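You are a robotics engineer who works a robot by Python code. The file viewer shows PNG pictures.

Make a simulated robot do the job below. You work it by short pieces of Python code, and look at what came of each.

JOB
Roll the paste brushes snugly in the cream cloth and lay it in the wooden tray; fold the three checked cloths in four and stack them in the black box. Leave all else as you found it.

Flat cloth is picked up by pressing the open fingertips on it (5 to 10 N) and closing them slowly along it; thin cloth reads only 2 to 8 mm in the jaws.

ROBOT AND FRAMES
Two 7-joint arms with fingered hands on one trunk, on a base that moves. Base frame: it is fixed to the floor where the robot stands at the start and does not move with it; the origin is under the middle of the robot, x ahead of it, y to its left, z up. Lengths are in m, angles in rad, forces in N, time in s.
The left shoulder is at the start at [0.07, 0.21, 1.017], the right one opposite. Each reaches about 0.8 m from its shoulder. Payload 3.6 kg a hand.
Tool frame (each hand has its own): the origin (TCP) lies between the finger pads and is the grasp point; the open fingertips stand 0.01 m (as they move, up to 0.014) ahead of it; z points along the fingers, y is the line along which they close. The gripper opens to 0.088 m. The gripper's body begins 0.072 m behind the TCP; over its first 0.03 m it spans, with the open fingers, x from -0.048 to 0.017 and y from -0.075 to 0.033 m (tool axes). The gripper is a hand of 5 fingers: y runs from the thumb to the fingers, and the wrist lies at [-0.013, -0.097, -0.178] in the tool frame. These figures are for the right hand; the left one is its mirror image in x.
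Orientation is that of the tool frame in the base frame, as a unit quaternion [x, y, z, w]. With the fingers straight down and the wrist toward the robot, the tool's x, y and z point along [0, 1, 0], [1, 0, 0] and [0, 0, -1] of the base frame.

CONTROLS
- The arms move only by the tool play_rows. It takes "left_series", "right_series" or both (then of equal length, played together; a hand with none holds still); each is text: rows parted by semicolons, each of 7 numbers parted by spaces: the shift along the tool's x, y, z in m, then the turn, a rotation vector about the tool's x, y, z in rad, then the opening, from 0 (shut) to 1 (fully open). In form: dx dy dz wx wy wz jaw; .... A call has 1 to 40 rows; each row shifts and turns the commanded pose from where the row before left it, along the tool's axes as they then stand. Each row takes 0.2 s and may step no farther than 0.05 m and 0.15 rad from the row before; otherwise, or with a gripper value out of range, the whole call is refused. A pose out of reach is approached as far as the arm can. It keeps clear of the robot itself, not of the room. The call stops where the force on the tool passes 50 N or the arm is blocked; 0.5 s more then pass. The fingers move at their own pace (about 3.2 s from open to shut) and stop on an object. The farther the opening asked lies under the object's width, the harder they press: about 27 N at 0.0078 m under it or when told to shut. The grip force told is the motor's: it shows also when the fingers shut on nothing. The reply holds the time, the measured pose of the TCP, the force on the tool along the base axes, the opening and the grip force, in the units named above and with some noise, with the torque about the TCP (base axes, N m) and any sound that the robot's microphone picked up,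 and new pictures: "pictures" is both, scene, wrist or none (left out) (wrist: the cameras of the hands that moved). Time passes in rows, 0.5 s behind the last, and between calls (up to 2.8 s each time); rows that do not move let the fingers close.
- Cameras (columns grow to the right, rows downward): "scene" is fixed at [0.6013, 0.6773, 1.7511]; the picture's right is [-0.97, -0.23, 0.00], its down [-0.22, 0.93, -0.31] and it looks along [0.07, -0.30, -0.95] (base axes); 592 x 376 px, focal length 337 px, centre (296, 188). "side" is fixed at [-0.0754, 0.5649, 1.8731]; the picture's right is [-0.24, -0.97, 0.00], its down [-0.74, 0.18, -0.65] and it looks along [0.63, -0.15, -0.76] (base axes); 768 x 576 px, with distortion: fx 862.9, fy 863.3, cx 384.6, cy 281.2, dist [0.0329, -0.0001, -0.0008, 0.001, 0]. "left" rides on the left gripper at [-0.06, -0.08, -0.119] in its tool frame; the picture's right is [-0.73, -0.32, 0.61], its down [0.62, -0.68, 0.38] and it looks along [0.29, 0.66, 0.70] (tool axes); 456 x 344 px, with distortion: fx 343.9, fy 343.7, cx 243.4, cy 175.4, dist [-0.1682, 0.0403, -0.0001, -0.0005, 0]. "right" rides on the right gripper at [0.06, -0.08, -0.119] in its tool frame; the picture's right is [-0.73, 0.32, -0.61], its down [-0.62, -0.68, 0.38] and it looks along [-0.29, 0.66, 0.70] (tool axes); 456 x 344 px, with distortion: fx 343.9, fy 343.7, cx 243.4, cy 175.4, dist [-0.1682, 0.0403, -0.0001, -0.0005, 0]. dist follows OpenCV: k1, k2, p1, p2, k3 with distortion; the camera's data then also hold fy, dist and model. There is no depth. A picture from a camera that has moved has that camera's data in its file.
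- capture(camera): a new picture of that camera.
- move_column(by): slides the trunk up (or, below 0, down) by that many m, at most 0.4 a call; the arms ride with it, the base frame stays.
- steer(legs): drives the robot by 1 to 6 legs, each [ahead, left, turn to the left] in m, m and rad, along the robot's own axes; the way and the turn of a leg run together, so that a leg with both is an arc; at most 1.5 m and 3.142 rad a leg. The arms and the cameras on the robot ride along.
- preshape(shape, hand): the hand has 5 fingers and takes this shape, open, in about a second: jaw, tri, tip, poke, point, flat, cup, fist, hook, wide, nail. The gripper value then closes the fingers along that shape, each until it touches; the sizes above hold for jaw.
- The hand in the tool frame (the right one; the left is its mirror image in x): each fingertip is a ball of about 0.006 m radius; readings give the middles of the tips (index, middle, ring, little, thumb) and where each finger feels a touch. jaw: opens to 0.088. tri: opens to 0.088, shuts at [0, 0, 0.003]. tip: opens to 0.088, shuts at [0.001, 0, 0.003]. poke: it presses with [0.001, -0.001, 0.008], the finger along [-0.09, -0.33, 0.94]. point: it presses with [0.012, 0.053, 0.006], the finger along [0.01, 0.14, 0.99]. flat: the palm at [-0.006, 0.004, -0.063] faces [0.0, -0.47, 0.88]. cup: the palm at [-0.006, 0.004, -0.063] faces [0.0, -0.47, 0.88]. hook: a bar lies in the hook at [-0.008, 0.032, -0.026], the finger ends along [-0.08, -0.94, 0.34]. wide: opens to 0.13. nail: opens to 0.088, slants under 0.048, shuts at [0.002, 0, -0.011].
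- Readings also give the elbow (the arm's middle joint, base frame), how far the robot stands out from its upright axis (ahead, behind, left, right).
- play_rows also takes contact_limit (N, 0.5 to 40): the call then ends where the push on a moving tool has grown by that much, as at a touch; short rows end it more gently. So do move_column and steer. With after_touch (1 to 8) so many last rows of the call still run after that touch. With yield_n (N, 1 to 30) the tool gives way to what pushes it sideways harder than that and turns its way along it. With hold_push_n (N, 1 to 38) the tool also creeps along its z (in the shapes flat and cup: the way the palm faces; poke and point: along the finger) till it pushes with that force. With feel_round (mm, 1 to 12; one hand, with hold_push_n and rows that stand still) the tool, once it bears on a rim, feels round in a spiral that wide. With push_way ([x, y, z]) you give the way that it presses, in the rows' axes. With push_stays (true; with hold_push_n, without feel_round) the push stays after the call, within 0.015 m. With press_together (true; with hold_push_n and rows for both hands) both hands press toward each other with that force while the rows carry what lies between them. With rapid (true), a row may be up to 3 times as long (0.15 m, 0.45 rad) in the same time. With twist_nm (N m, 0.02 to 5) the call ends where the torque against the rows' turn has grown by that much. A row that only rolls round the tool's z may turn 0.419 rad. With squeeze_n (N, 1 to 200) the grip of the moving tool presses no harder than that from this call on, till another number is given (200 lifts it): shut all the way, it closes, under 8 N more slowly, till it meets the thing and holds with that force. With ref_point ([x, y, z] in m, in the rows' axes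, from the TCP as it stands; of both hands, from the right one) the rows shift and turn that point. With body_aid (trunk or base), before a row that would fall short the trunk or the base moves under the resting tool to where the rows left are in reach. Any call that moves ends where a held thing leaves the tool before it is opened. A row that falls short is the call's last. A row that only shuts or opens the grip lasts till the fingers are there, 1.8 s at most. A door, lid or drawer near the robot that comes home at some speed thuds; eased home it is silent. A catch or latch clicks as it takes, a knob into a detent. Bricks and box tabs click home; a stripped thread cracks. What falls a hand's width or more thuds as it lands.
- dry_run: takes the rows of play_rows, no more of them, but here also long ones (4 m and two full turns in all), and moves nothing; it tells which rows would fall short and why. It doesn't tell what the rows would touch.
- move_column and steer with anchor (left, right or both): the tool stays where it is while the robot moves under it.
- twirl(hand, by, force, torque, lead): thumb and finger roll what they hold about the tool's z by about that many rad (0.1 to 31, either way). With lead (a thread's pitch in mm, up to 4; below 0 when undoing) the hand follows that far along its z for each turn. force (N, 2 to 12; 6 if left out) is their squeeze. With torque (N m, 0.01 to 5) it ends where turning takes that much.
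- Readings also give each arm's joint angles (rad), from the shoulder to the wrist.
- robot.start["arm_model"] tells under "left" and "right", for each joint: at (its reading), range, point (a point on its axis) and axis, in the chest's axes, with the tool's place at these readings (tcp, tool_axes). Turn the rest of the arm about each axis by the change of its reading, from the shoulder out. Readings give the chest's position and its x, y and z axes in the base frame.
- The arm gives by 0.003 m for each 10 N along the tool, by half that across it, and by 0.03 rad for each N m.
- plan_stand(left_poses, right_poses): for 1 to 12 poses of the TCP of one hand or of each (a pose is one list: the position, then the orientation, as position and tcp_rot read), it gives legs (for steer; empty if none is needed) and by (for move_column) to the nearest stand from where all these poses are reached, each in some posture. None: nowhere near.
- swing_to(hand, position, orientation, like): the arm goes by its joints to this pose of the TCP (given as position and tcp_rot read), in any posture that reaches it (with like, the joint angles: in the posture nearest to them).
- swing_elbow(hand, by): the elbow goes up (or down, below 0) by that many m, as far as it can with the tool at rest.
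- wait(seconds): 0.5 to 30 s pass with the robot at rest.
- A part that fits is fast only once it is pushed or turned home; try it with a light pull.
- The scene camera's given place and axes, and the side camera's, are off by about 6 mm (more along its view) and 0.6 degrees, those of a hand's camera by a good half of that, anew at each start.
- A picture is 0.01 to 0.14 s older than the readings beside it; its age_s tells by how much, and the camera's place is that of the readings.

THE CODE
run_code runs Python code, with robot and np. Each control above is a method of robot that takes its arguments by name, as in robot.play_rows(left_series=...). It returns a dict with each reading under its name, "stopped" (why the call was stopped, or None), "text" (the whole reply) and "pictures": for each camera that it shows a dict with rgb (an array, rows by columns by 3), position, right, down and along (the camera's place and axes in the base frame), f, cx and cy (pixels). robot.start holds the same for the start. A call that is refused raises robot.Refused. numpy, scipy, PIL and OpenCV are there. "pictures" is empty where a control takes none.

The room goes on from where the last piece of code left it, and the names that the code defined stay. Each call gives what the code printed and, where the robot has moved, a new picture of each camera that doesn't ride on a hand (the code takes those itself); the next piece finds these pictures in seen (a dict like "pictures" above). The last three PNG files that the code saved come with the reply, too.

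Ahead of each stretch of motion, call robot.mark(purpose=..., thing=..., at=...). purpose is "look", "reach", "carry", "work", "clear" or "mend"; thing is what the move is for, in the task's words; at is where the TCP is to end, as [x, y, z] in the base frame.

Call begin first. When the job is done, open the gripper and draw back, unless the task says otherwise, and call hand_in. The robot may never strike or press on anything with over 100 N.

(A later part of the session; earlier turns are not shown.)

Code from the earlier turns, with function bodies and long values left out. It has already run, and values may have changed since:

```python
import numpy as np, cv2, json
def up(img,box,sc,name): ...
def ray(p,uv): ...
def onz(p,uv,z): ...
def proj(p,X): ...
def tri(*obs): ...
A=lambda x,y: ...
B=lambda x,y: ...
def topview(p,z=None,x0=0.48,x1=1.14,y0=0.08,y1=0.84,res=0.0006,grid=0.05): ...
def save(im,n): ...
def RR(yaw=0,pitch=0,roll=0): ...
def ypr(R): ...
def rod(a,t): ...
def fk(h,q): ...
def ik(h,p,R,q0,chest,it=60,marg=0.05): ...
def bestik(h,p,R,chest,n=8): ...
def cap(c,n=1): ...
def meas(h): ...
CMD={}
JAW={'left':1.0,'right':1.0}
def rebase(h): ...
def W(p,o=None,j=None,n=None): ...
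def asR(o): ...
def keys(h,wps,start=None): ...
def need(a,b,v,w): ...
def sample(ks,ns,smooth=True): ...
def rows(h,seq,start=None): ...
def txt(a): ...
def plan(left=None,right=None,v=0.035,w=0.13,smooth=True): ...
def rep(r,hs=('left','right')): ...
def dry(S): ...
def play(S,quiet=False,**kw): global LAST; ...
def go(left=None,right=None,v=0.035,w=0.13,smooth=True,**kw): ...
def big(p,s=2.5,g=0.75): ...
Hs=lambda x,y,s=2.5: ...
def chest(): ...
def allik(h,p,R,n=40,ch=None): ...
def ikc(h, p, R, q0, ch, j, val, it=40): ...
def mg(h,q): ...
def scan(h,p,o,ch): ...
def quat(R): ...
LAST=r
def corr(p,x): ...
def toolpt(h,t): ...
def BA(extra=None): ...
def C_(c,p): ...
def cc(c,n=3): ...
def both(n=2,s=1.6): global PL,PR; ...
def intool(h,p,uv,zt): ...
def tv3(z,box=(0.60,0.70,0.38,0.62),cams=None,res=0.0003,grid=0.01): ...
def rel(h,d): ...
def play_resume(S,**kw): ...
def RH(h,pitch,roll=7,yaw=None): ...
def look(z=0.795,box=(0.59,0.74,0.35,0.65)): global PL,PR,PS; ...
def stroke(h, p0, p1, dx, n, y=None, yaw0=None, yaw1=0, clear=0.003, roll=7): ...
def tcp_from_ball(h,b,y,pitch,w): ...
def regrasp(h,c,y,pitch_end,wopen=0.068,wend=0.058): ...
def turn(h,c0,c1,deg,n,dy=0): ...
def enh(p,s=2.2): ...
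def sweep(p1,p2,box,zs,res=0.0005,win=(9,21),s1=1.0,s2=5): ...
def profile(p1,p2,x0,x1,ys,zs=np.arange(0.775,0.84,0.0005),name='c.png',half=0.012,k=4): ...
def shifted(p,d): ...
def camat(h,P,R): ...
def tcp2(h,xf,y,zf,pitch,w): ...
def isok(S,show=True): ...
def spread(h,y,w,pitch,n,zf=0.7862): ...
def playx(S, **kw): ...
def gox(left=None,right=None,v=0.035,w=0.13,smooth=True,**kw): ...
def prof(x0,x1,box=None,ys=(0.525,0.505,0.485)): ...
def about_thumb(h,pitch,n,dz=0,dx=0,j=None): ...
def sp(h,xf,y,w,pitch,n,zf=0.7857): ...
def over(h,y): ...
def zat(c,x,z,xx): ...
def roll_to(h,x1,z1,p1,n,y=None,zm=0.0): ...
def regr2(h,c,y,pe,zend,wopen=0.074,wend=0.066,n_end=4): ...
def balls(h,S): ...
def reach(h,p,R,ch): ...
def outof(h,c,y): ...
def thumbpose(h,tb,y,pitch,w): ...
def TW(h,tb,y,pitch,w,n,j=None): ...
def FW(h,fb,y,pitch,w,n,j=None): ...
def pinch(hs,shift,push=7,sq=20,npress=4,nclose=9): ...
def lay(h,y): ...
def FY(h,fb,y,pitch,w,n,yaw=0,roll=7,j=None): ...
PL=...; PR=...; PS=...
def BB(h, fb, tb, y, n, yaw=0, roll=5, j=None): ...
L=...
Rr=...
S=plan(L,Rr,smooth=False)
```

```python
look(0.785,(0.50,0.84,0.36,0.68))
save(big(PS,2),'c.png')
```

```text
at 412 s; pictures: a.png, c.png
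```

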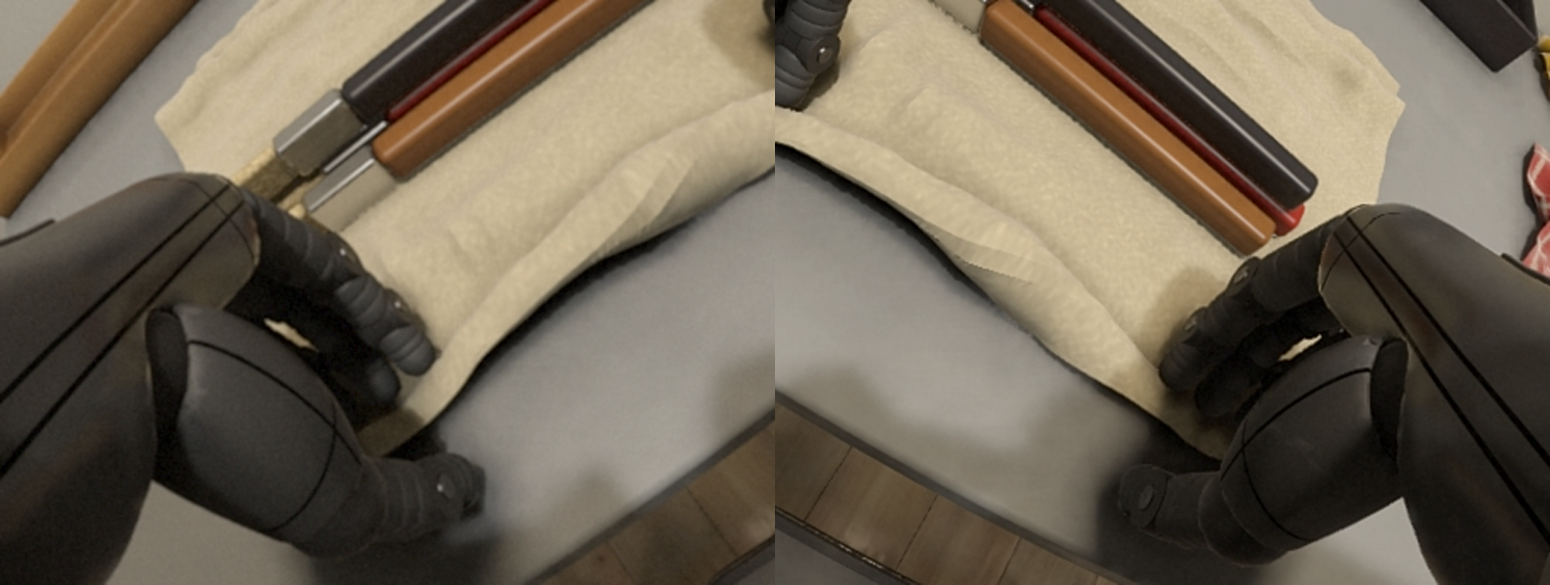

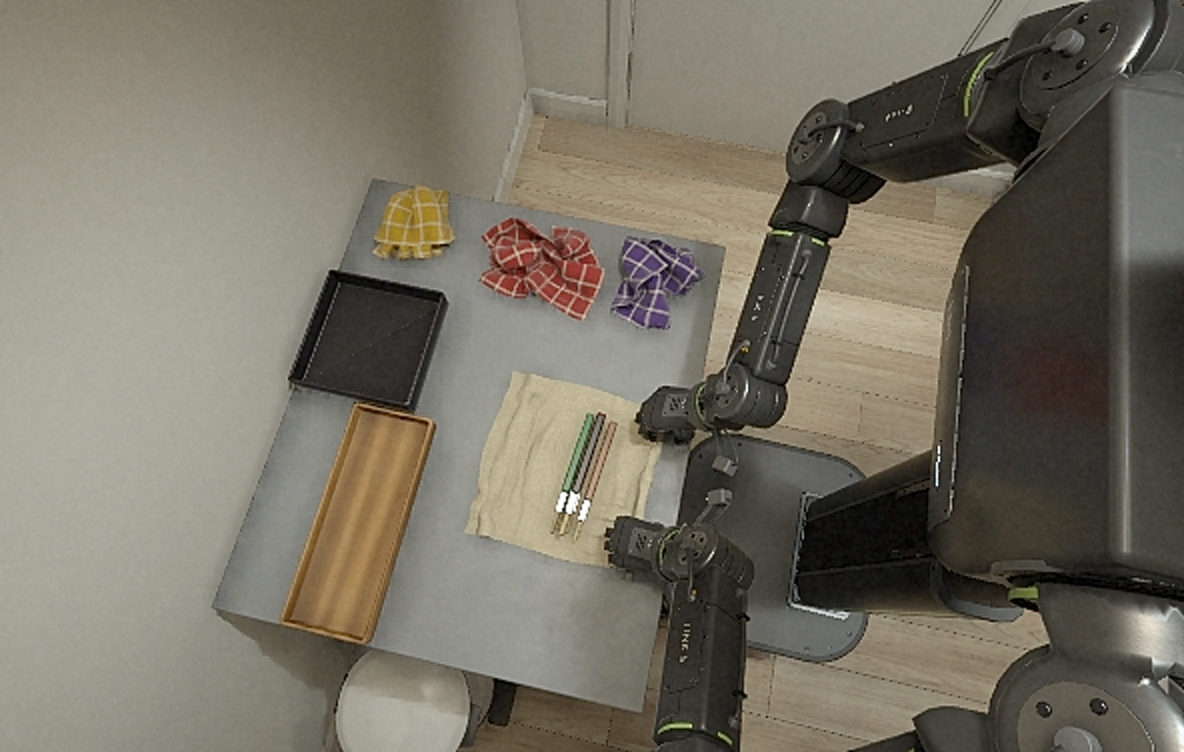

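View b.png

```text
The path b.png is not an absolute path, it should start with `/`. Maybe you meant /b.png?
```

```python
import os;print(os.getcwd())
save(np.hstack([topview(p,0.785,0.52,0.84,0.36,0.68,0.0006,0.02) for p in (PL,PR,PS)]),'b.png')
print(LAST['text'])
```

```text
/workdir/runs/start0
time: 412.4
left_position: [0.5535, 0.5775, 0.7941]
left_tcp_rot: [0.721, 0.688, -0.075, -0.013]
left_ft_force: [-0.5, -0.2, -0.1]
left_moment: [0.03, -0.09, 0.02]
left_width: 0.0244
left_grip_force: 0.1
left_shape: jaw
left_fingertips: [[-0.0052, 0.0182, 0.0032], [0.0094, 0.0182, 0.0035], [0.0231, 0.0176, 0.0005], [0.0347, 0.0196, -0.01], [0.0, -0.0196, 0.0022]]
left_joint angles: [0.63, 0.642, -1.895, 1.758, -0.136, -1.023, 1.906]
left_elbow: [0.47, 0.846, 1.153]
right_position: [0.5488, 0.4345, 0.7941]
right_tcp_rot: [0.726, 0.684, -0.011, -0.074]
right_ft_force: [2.0, 0.6, 0.4]
right_moment: [-0.07, 0.13, 0.02]
right_width: 0.0252
right_grip_force: 0.1
right_shape: jaw
right_fingertips: [[0.0045, 0.0181, 0.0033], [-0.0086, 0.0182, 0.0026], [-0.0221, 0.0197, 0.0005], [-0.0354, 0.02, -0.0105], [0.0006, -0.0193, 0.0022]]
right_joint angles: [0.424, 0.475, -1.642, 1.679, -0.154, -1.173, 1.782]
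right_elbow: [0.435, 0.15, 1.109]
left joints allow a turn about the tool's z of: [5.934, -0.524]
right joints allow a turn about the tool's z of: [0.349, -6.109]
trunk travel left (down, up): [-0.907, 0.033]
robot x, y, heading: [0.2485, 0.4756, -0.005]
stands out: [0.36, 0.27, 0.44, 0.39]
chest position: [0.2532, 0.4757, 1.3707]
chest axes: [[1.0, -0.0053, -0.0017], [0.0053, 1.0, -0.0003], [0.0017, 0.0003, 1.0]]
at 412 s; pictures: b.png
```

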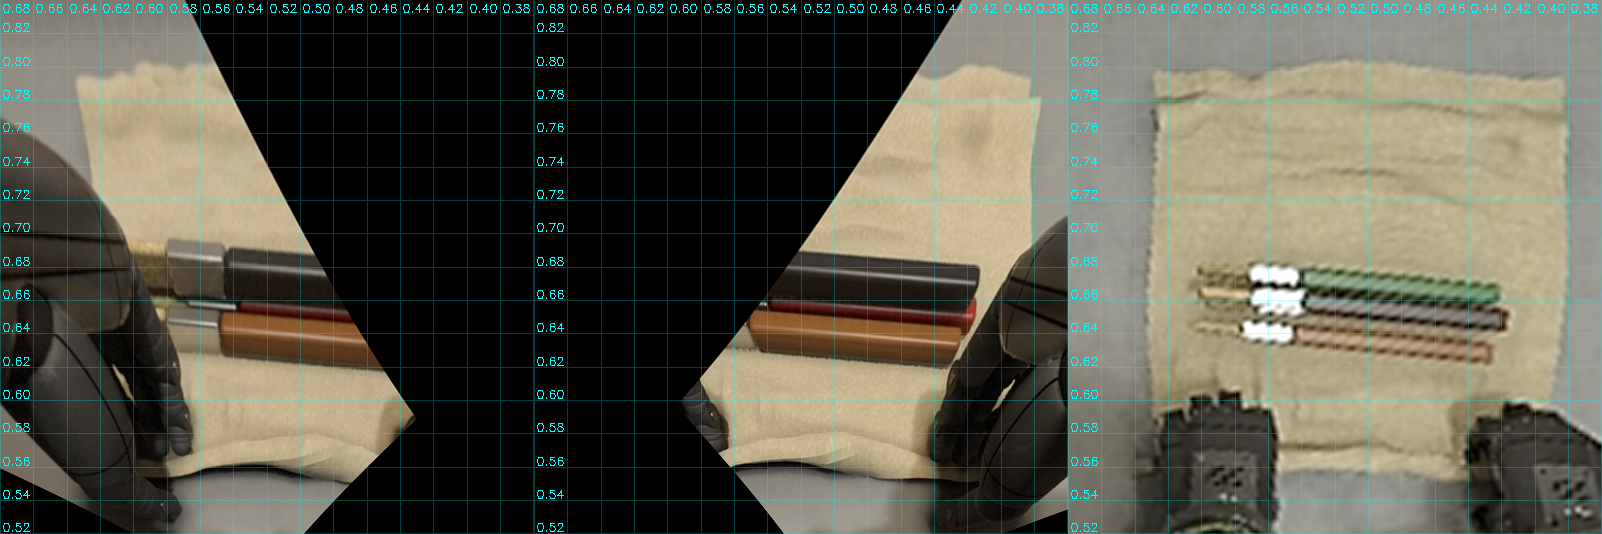

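```python
robot.mark(purpose='reach',thing='near hem of the cream cloth',at=[0.564,0.577,0.790])
S=plan(left=[FY('left',(0.5735,0.7885),0.5775,-1.5,0.024,2,yaw=-3,roll=5)],right=[FY('right',(0.569,0.7885),0.4345,-1.5,0.024,2,yaw=-3,roll=5)])
balls('left',S);balls('right',S)
print(isok(S))
r=playx(S)
r=pinch(['left','right'],{'left':0.010,'right':0.010},push=5,sq=20,npress=3,nclose=6)
look(0.795)
```

```text
[0.573 0.789] [0.535 0.791] 3
[0.573 0.789] [0.536 0.788] -1
[0.568 0.789] [0.531 0.791] 3
[0.569 0.789] [0.533 0.788] -1
True
t 413.5 stopped None {'chest position': [0.2529, 0.4757, 1.3711]}
  left [0.5538 0.5697 0.7918] ypr [-3.2 -1.8 -5.3] err mm [-0.7 -0.1  0. ] F [0.3, 0.7, -0.7] w 0.0244 g 0.0 q [ 0.56  0.61 -1.91  1.72 -0.38 -1.09  2.02] el [0.457, 0.838, 1.14] {"left joints allow a turn about the tool's z of": [5.061, -0.524]}
  right [0.5505 0.4451 0.7913] ypr [-2.8 -1.7  5.3] err mm [-0.4  0.9 -0.5] F [1.3, -0.5, 0.6] w 0.0252 g 0.1 q [ 0.37  0.43 -1.66  1.63 -0.38 -1.2   1.88] el [0.422, 0.162, 1.099] {"right joints allow a turn about the tool's z of": [0.698, -5.236]}
t 416.2 stopped None {'chest position': [0.252, 0.476, 1.3711]}
  left [0.5646 0.569  0.7886] ypr [-3.1 -2.1 -5.3] err mm [0. 0. 0.] F [-0.3, 1.7, 3.2] w 0.0061 g 20.3 q [ 0.57  0.6  -1.89  1.69 -0.36 -1.06  2.01] el [0.46, 0.835, 1.14] {'left_touch': [[-0.0027, 0.0116, 0.0102], None, None, None, None], "left joints allow a turn about the tool's z of": [5.061, -0.524]}
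  right [0.5614 0.4454 0.7911] ypr [-2.7 -1.7  5.5] err mm [0. 0. 0.] F [0.6, -0.9, 5.0] w 0.0 g 19.8 q [ 0.38  0.43 -1.65  1.61 -0.36 -1.18  1.87] el [0.426, 0.163, 1.1] {"right joints allow a turn about the tool's z of": [0.873, -5.934]}
at 416 s; pictures: scene, side, a.png, b.png
```

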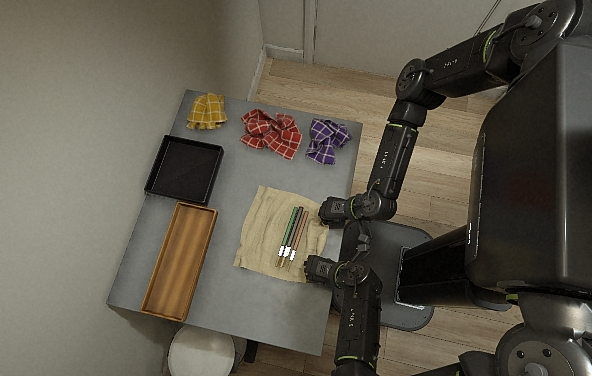

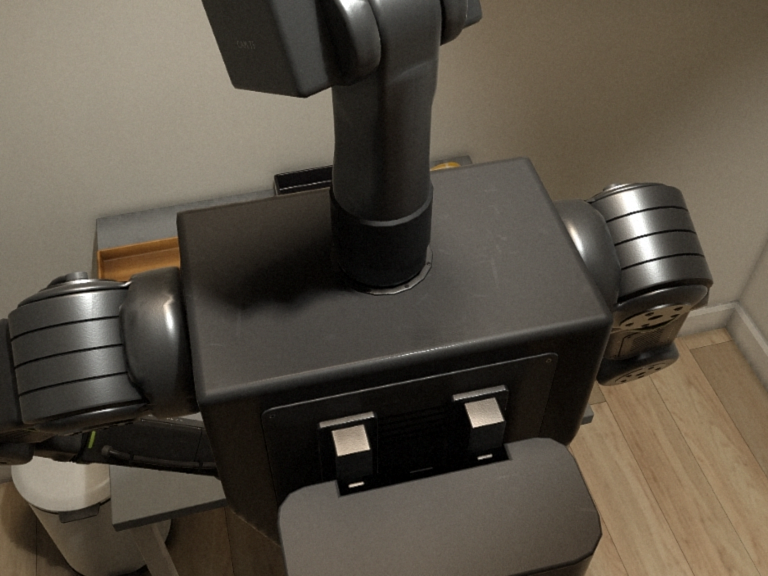

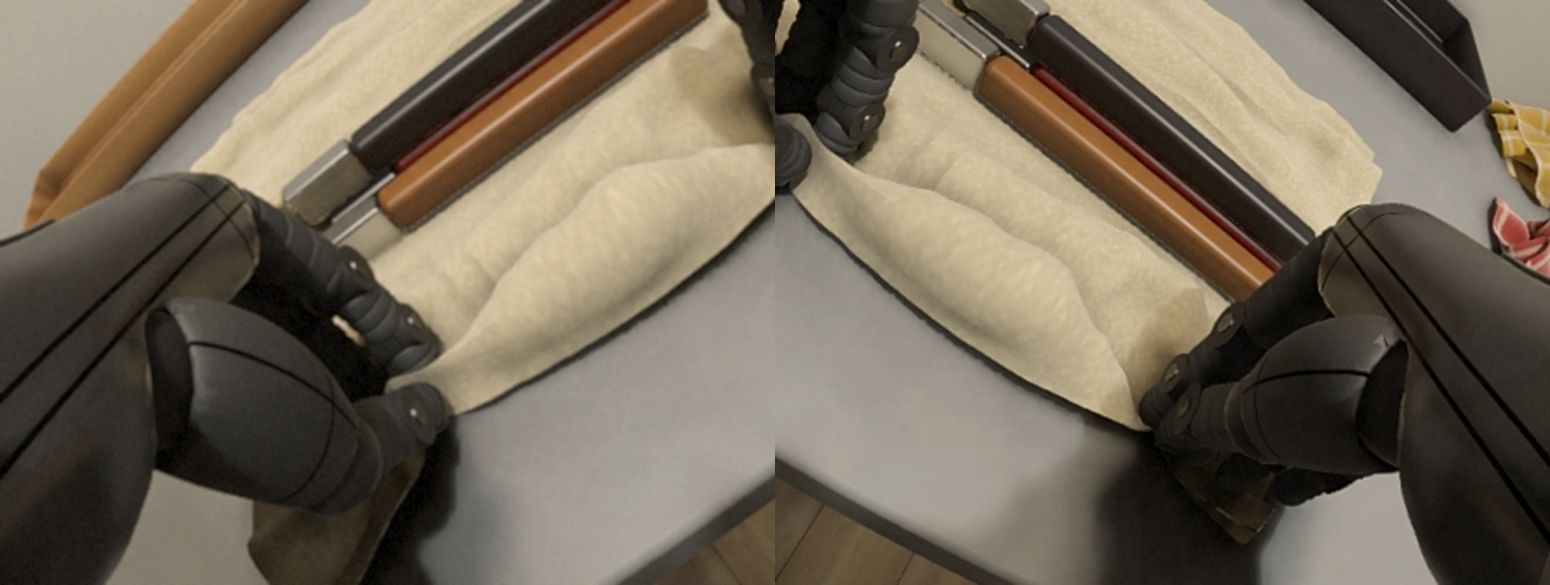

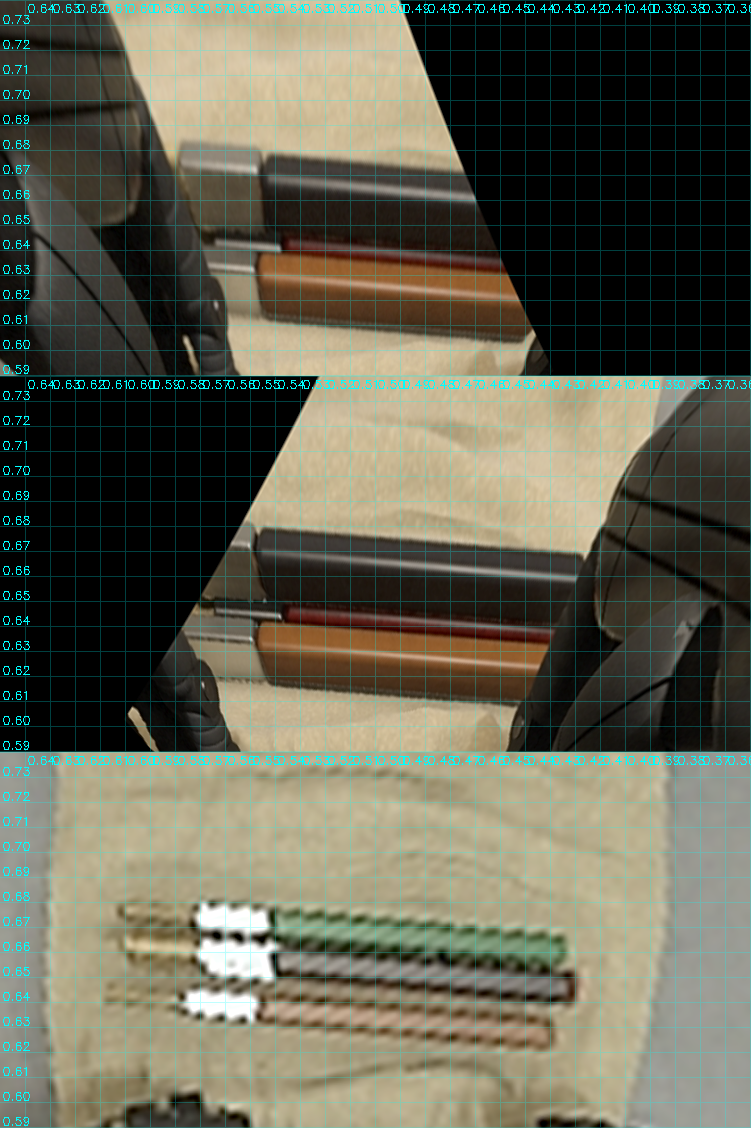

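```python
robot.mark(purpose='work',thing='near hem of the cream cloth, over the brushes',at=[0.57,0.575,0.808])
r=gox(left=[W((0.570,0.574,0.808),RH('left',2,5,-3),0,4)],right=[W((0.566,0.440,0.808),RH('right',2,5,-3),0,4)])
look(0.795)
```

```text
t 418.0 stopped None {'chest position': [0.2531, 0.4756, 1.3711]}
  left [0.5694 0.5733 0.806 ] ypr [-2.9  2.1 -4.9] err mm [-0.6 -0.7 -2. ] F [-0.6, -2.7, -0.3] w 0.0044 g 20.3 q [ 0.62  0.64 -1.88  1.77 -0.22 -1.07  1.92] el [0.469, 0.846, 1.153] {"left joints allow a turn about the tool's z of": [5.76, -0.524]}
  right [0.5654 0.4401 0.806 ] ypr [-3.2  2.2  4.9] err mm [-0.6  0.1 -2. ] F [1.2, 3.1, -0.3] w 0.0 g 19.6 q [ 0.41  0.46 -1.62  1.69 -0.24 -1.2   1.78] el [0.434, 0.154, 1.107] {"right joints allow a turn about the tool's z of": [0.349, -6.109]}
at 418 s; pictures: scene, side, a.png, b.png
```

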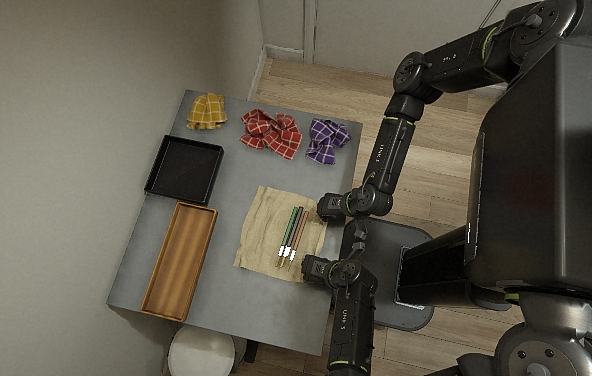

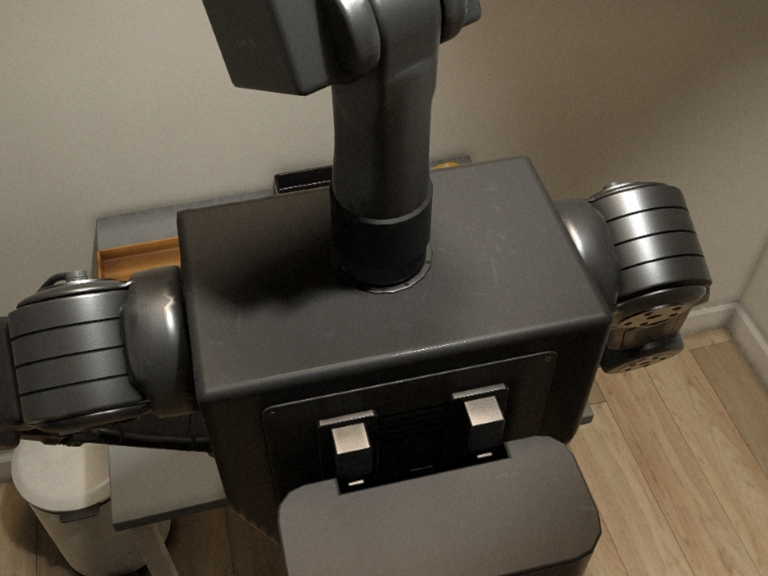

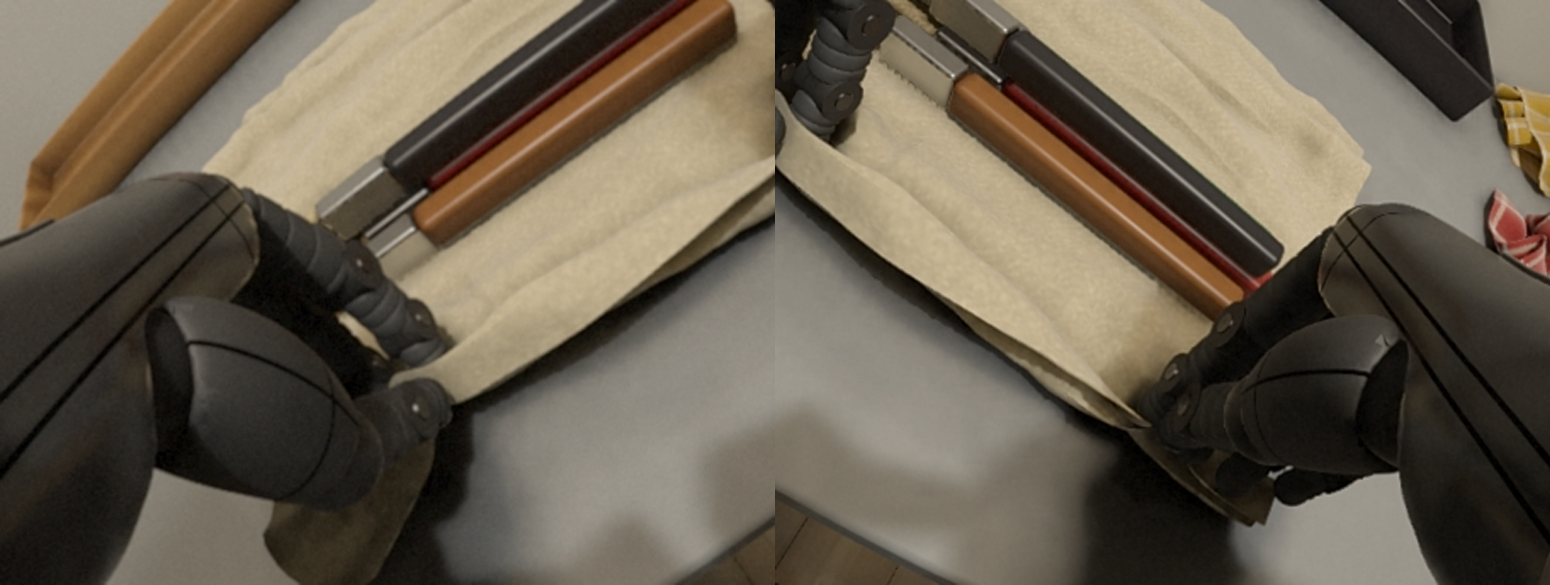

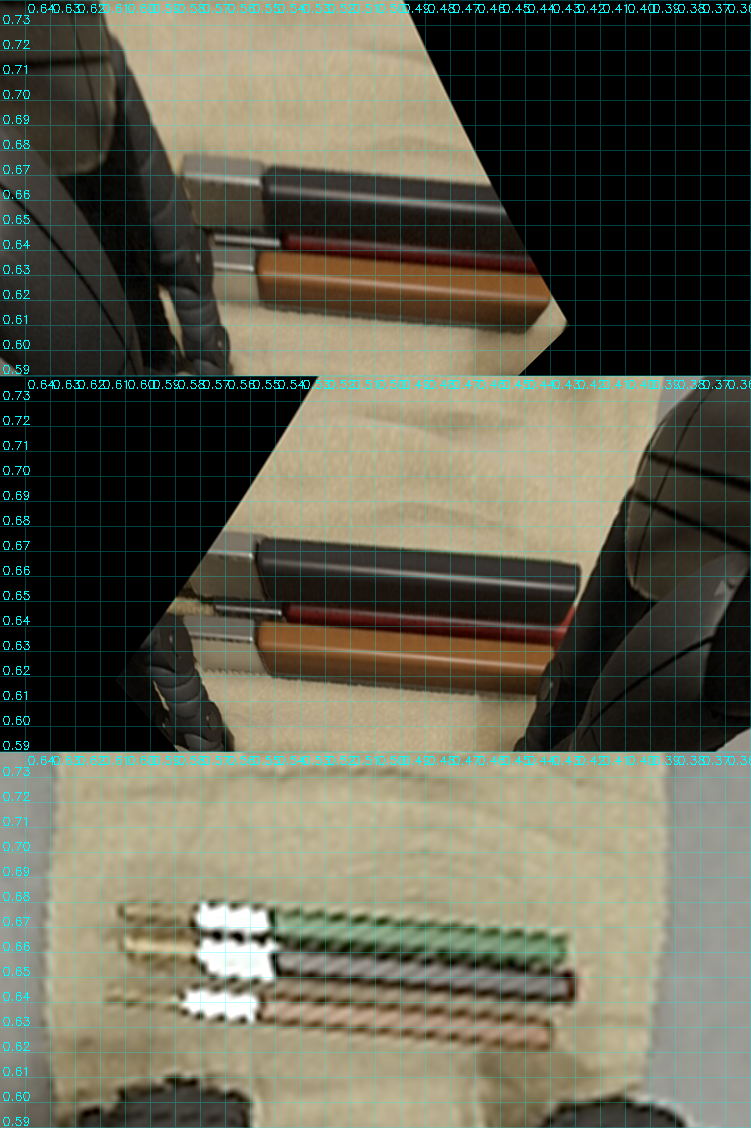

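```python
robot.mark(purpose='work',thing='near hem of the cream cloth, over the brushes',at=[0.677,0.572,0.822])
def arc(h):
    y=0.5715 if h=='left' else 0.4405
    dx=[0,0,0,0] if h=='left' else [-0.007,-0.010,-0.012,-0.012]
    P=[(0.591,0.829,10,3),(0.622,0.844,20,3),(0.654,0.838,31,3),(0.677,0.822,40,4)]
    return [W((x+d,y,z),RH(h,p,6,-4),0,n) for (x,z,p,n),d in zip(P,dx)]
S=plan(left=arc('left'),right=arc('right'))
print(isok(S))
r=playx(S)
look(0.805)
```

```text
True
t 421.3 stopped None {'chest position': [0.2547, 0.4755, 1.3712]}
  left [0.6763 0.571  0.8187] ypr [-4.  40.3 -5.8] err mm [-0.7 -0.5 -3.3] F [-3.1, -2.7, 0.4] w 0.0042 g 19.6 q [ 0.98  0.37 -1.84  1.13  1.31 -0.9   0.89] el [0.563, 0.77, 1.199] {"left joints allow a turn about the tool's z of": [1.047, -1.047]}
  right [0.6645 0.4395 0.8194] ypr [-4.6 40.1  5.4] err mm [-0.5 -1.  -2.6] F [1.8, 5.1, -1.2] w 0.0 g 20.3 q [ 0.72  0.26 -1.39  1.12  0.92 -1.14  1.03] el [0.524, 0.211, 1.147] {"right joints allow a turn about the tool's z of": [0.873, -1.222]}
at 421 s; pictures: scene, side, a.png, b.png
```

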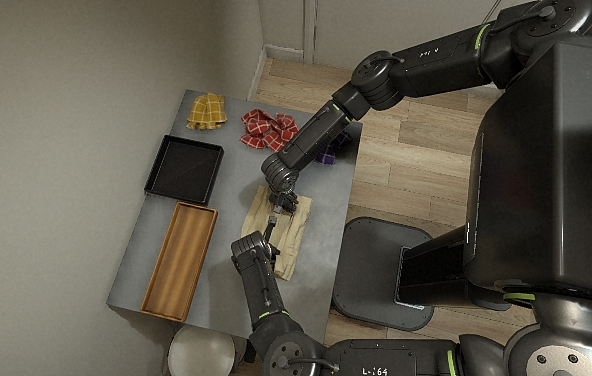

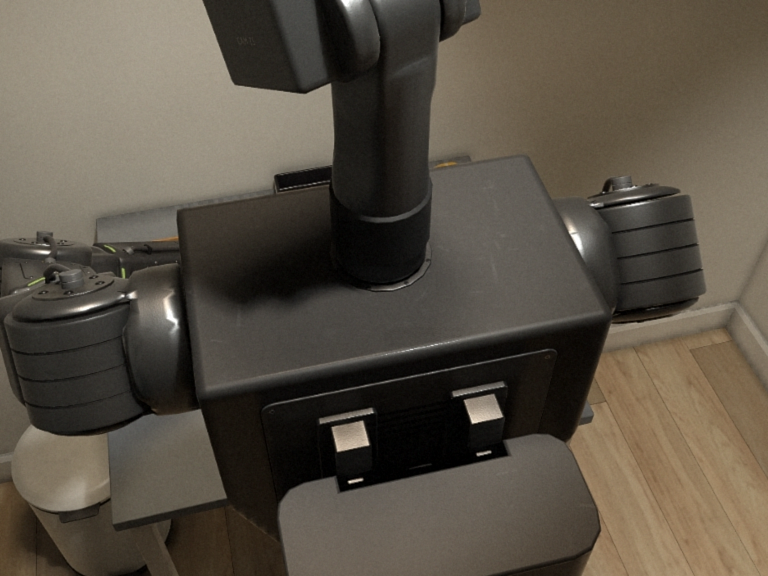

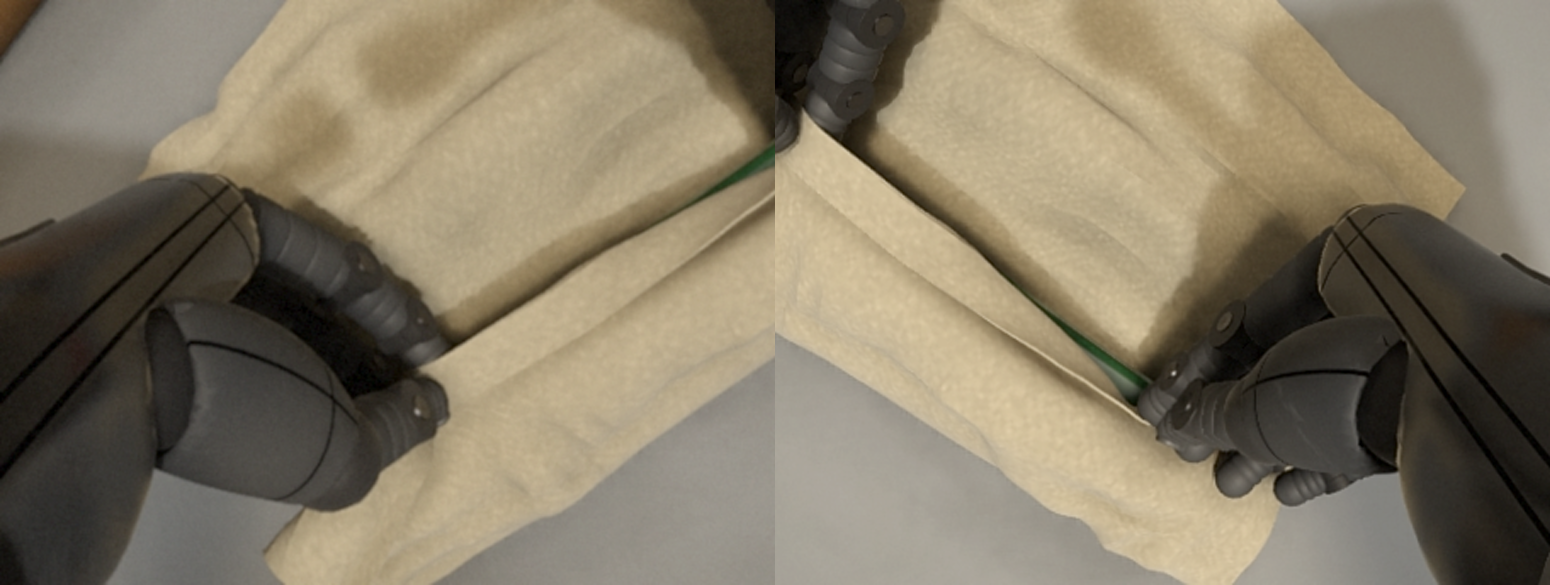

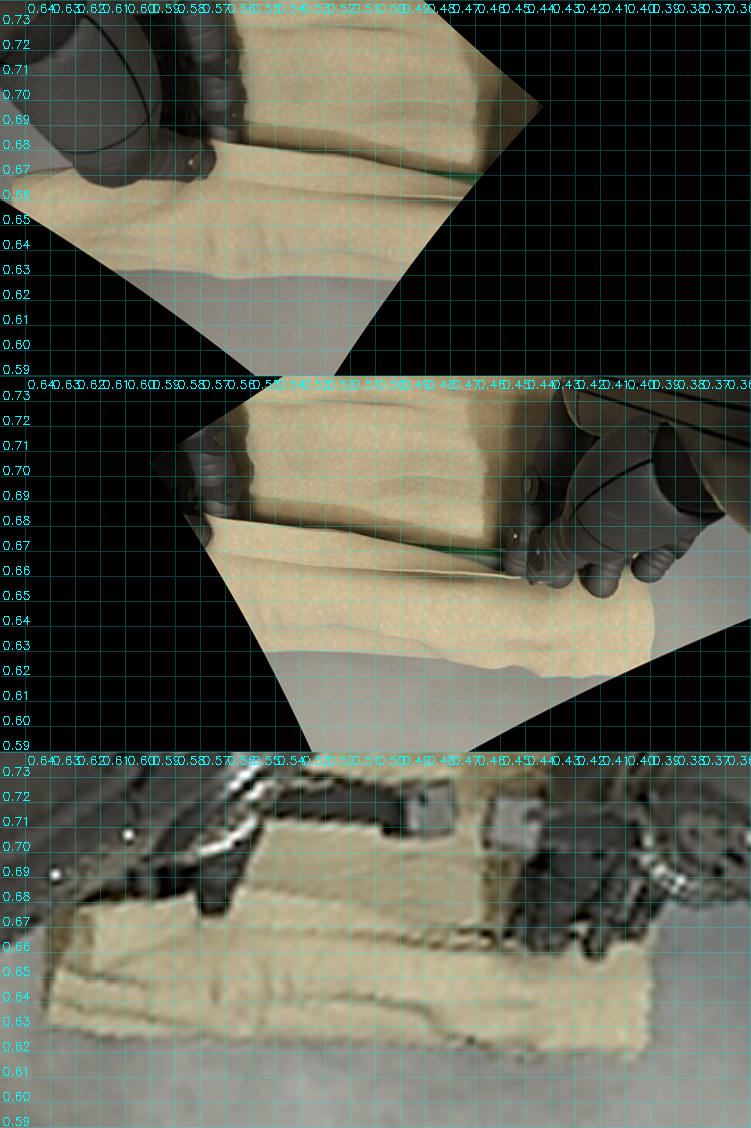

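```python
rebase('left');rebase('right')
robot.mark(purpose='work',thing='near hem of the cream cloth, over the brushes',at=[0.686,0.570,0.813])
S=plan(left=[W((0.686,0.5695,0.8125),RH('left',48,6,-4),0,4)],right=[W((0.682,0.4415,0.810),RH('right',48,6,-4),0,4)])
print(isok(S))
r=playx(S)
look(0.800)
```

```text
True
t 422.8 stopped None {'chest position': [0.2551, 0.4754, 1.3712]}
  left [0.6866 0.5695 0.8124] ypr [-3.5 48.3 -5.7] err mm [ 0.6  0.  -0.1] F [-2.6, -1.7, 0.5] w 0.0042 g 20.1 q [ 0.94  0.23 -1.76  0.8   1.51 -1.03  0.62] el [0.565, 0.726, 1.186] {"left joints allow a turn about the tool's z of": [0.698, -0.698]}
  right [0.6824 0.441  0.8095] ypr [-4.1 48.2  6.2] err mm [ 0.4 -0.5 -0.5] F [1.3, 3.7, -1.4] w 0.0 g 20.1 q [ 0.76  0.09 -1.32  0.72  1.1  -1.17  0.75] el [0.538, 0.263, 1.154] {"right joints allow a turn about the tool's z of": [0.349, -0.698]}
at 423 s; pictures: scene, side, a.png, b.png
```

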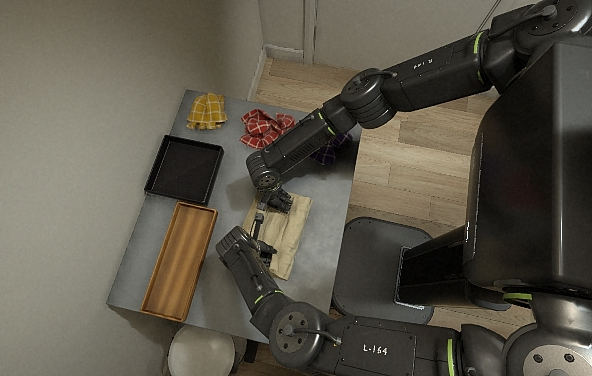

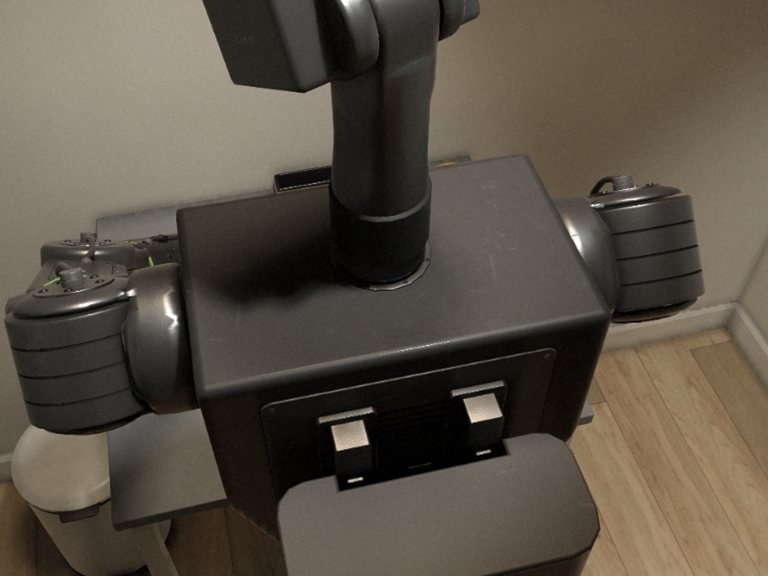

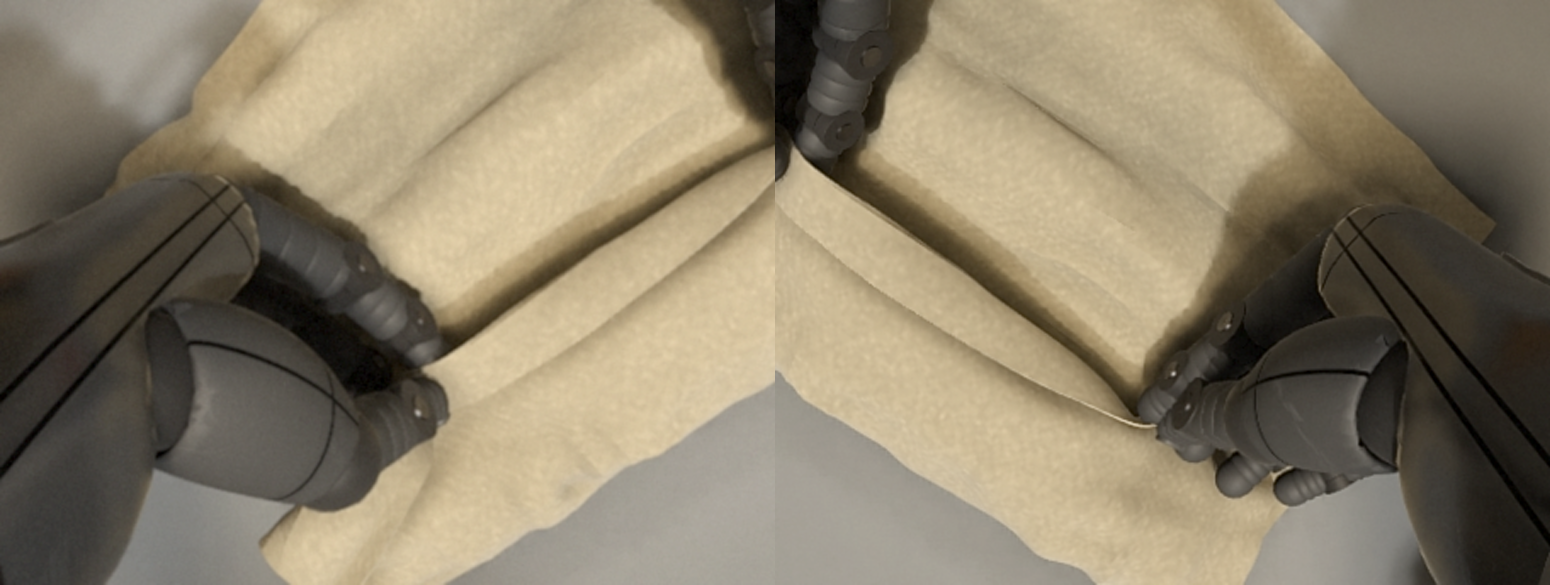

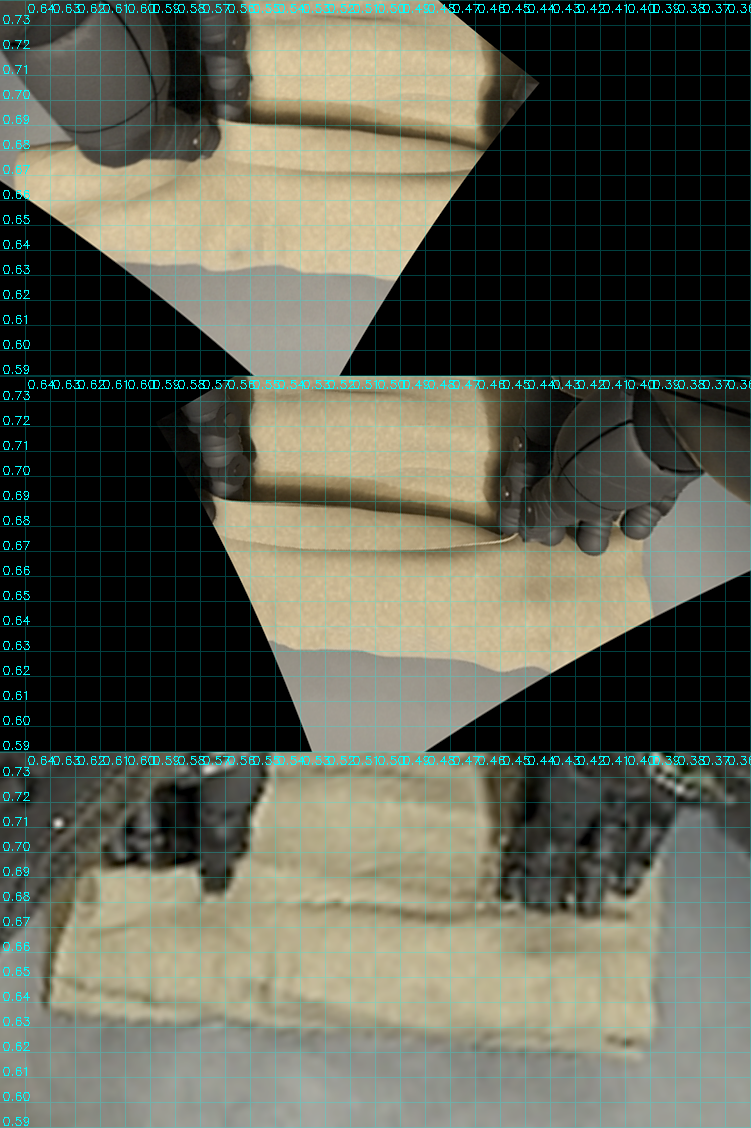

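```python
robot.mark(purpose='work',thing='cream cloth: tuck the hem in against the brushes',at=[0.655,0.577,0.793])
def TB(h,tb,y,pitch,w,n,yaw=-4,roll=7,j=None):
    Q=RH(h,pitch,roll,yaw);t=np.array([0,-w/2-0.0065,0.003]);p=np.array([tb[0],y,tb[1]])-Q@t
    return W(p,Q,w/0.088 if j is None else j,n)
def seq(h):
    P,R=CMD[h];y=0.579 if h=='left' else 0.453;dx=0 if h=='left' else -0.0115
    out=[W(P,R,0.014/0.088,3),W(P-R[:,2]*0.016+[0.002,0,0.002],RH(h,42,7,-4),0.026/0.088,3)]
    out+=[TB(h,(0.640+dx,0.842),y,18,0.050,4),TB(h,(0.6215+dx,0.822),y,2,0.058,3),TB(h,(0.6215+dx,0.7905),y,-1.2,0.058,4)]
    return out
S=plan(left=seq('left'),right=seq('right'))
balls('left',S)
print(isok(S))
r=playx(S)
look(0.800)
```

```text
[0.69  0.804] [0.678 0.817] 48
[0.691 0.802] [0.676 0.819] 48
[0.693 0.8  ] [0.675 0.821] 48
[0.698 0.802] [0.677 0.824] 46
[0.707 0.806] [0.682 0.83 ] 44
[0.712 0.81 ] [0.683 0.836] 42
[0.713 0.813] [0.676 0.839] 36
[0.709 0.816] [0.665 0.842] 30
[0.703 0.82 ] [0.651 0.843] 24
[0.7   0.823] [0.64  0.842] 18
[0.696 0.823] [0.632 0.838] 13
[0.693 0.822] [0.625 0.83 ] 7
[0.692 0.82 ] [0.621 0.822] 2
[0.692 0.814] [0.621 0.816] 1
[0.692 0.808] [0.621 0.808] 0
[0.692 0.8  ] [0.621 0.8  ] 0
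[0.692 0.792] [0.622 0.79 ] -1
True
t 428.1 stopped None {'chest position': [0.2538, 0.4758, 1.3716]}
  left [0.6571 0.5771 0.795 ] ypr [-3.8 -1.  -6.7] err mm [0.2 0.2 0.8] F [-0.4, -0.1, -0.3] w 0.0569 g 9.3 q [ 0.7   0.58 -1.82  1.53 -0.17 -0.83  1.9 ] el [0.492, 0.83, 1.159] {"left joints allow a turn about the tool's z of": [5.76, -1.745]}
  right [0.6449 0.4501 0.7938] ypr [-4.1 -1.   7.2] err mm [-0.4 -0.1 -0.4] F [0.8, 0.0, 0.9] w 0.0575 g 0.1 q [ 0.5   0.37 -1.57  1.45 -0.21 -1.03  1.79] el [0.46, 0.18, 1.111] {"right joints allow a turn about the tool's z of": [0.698, -3.316]}
at 429 s; pictures: scene, side, a.png, b.png
```

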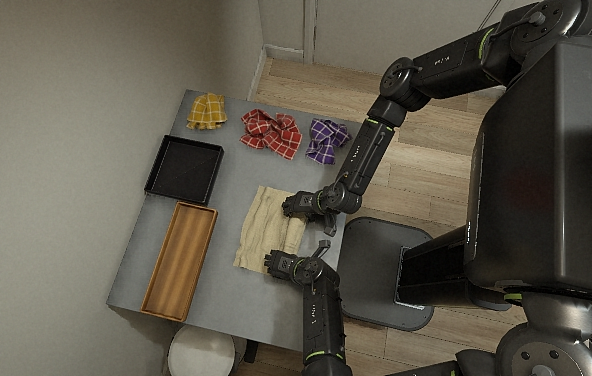

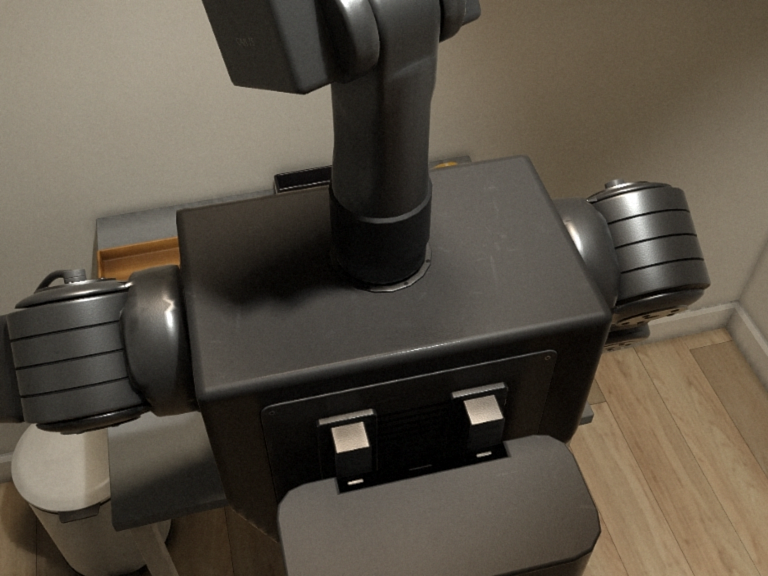

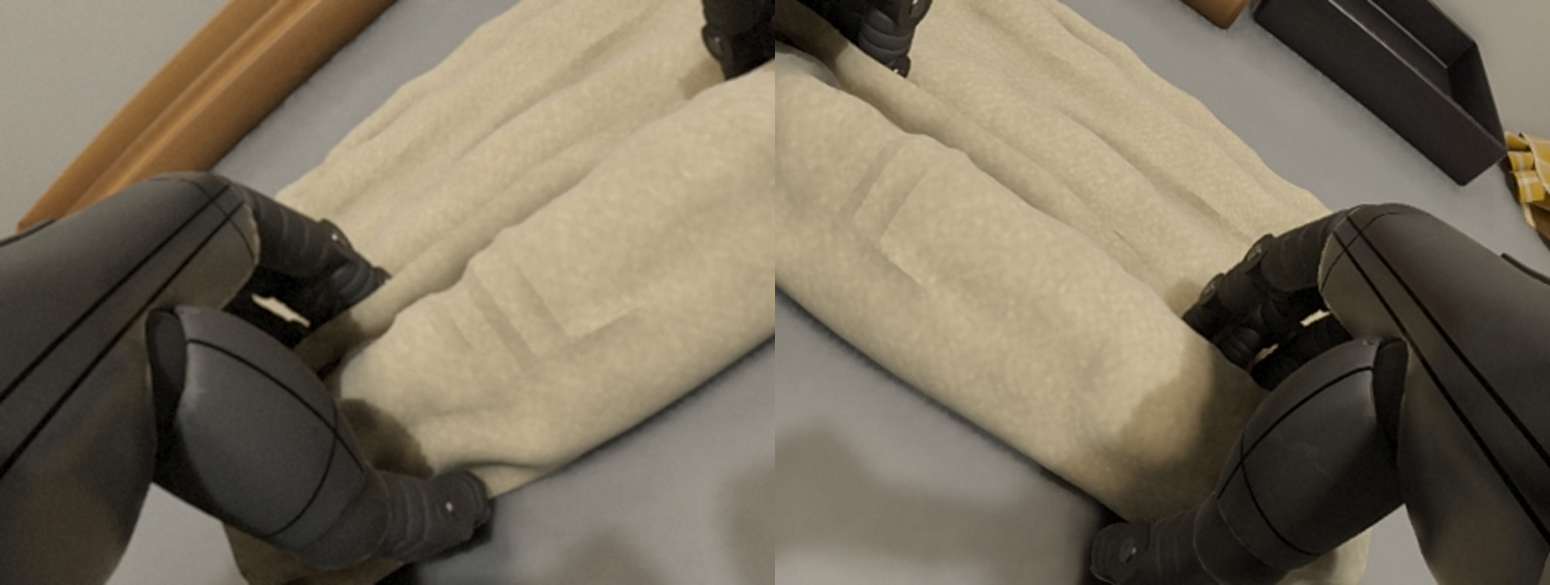

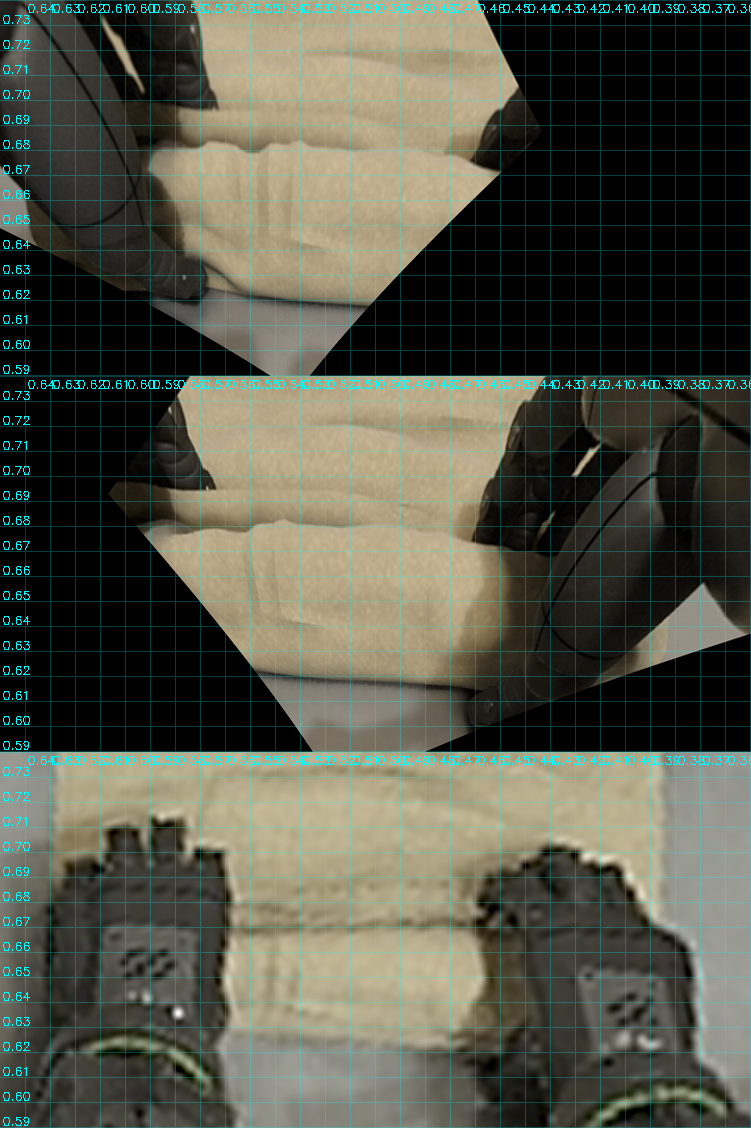

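```python
print(LAST['left_fingertips'],LAST.get('left_touch'),LAST['right_fingertips'],LAST.get('right_touch'))
def seq(h):
    y=0.579 if h=='left' else 0.453;dx=0 if h=='left' else -0.0115
    return [TB(h,(0.6265+dx,0.7905),y,-1.2,0.042,5),TB(h,(0.6265+dx,0.7905),y,-1.2,0.042,2)]
S=plan(left=seq('left'),right=seq('right'))
r=playx(S,squeeze_n=4)
print(LAST['left_fingertips'],LAST.get('left_touch'),LAST['right_fingertips'],LAST.get('right_touch'))
look(0.800)
```

```text
[[-0.0046, 0.0332, 0.0038], [0.0091, 0.0335, 0.0029], [0.0229, 0.0318, 0.0003], [0.0351, 0.0331, -0.0096], [-0.0002, -0.0327, 0.003]] None [[0.0055, 0.0346, 0.0031], [-0.0105, 0.0352, 0.0035], [-0.0227, 0.0361, 0.0006], [-0.0358, 0.0353, -0.0095], [-0.0004, -0.0355, 0.0024]] None
t 431.4 stopped None {'chest position': [0.2537, 0.4758, 1.3715]}
  left [0.6541 0.5781 0.7948] ypr [-3.8 -1.  -6.7] err mm [0.2 0.6 0.7] F [0.1, -0.1, -0.2] w 0.0391 g 1.2 q [ 0.7   0.59 -1.82  1.54 -0.18 -0.84  1.9 ] el [0.491, 0.8311, 1.159] {'left_mean force': [0.13, -0.08, -0.22], 'left_touch': [None, [0.0093, 0.0212, 0.0026], [0.0243, 0.0214, 0.0004], None, None], "left joints allow a turn about the tool's z of": [5.76, -0.873]}
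  right [0.6425 0.4506 0.7936] ypr [-4.  -1.2  7.2] err mm [ 0.2 -0.1 -0.5] F [1.2, 0.0, 0.5] w 0.0399 g 0.4 q [ 0.49  0.37 -1.57  1.45 -0.22 -1.03  1.79] el [0.4591, 0.18, 1.11] {'right_mean force': [1.14, -0.03, 1.01], "right joints allow a turn about the tool's z of": [0.698, -6.109]}
[[-0.0052, 0.0258, 0.0029], [0.0089, 0.0255, 0.0043], [0.0243, 0.027, 0.0002], [0.0354, 0.022, -0.0101], [0.0002, -0.0256, 0.0031]] [None, [0.0093, 0.0212, 0.0026], [0.0243, 0.0214, 0.0004], None, None] [[0.0052, 0.0245, 0.0038], [-0.0105, 0.025, 0.0019], [-0.0231, 0.0231, 0.0007], [-0.0362, 0.0217, -0.0106], [-0.0002, -0.0281, 0.0019]] None
at 431 s; pictures: scene, side, a.png, b.png
```

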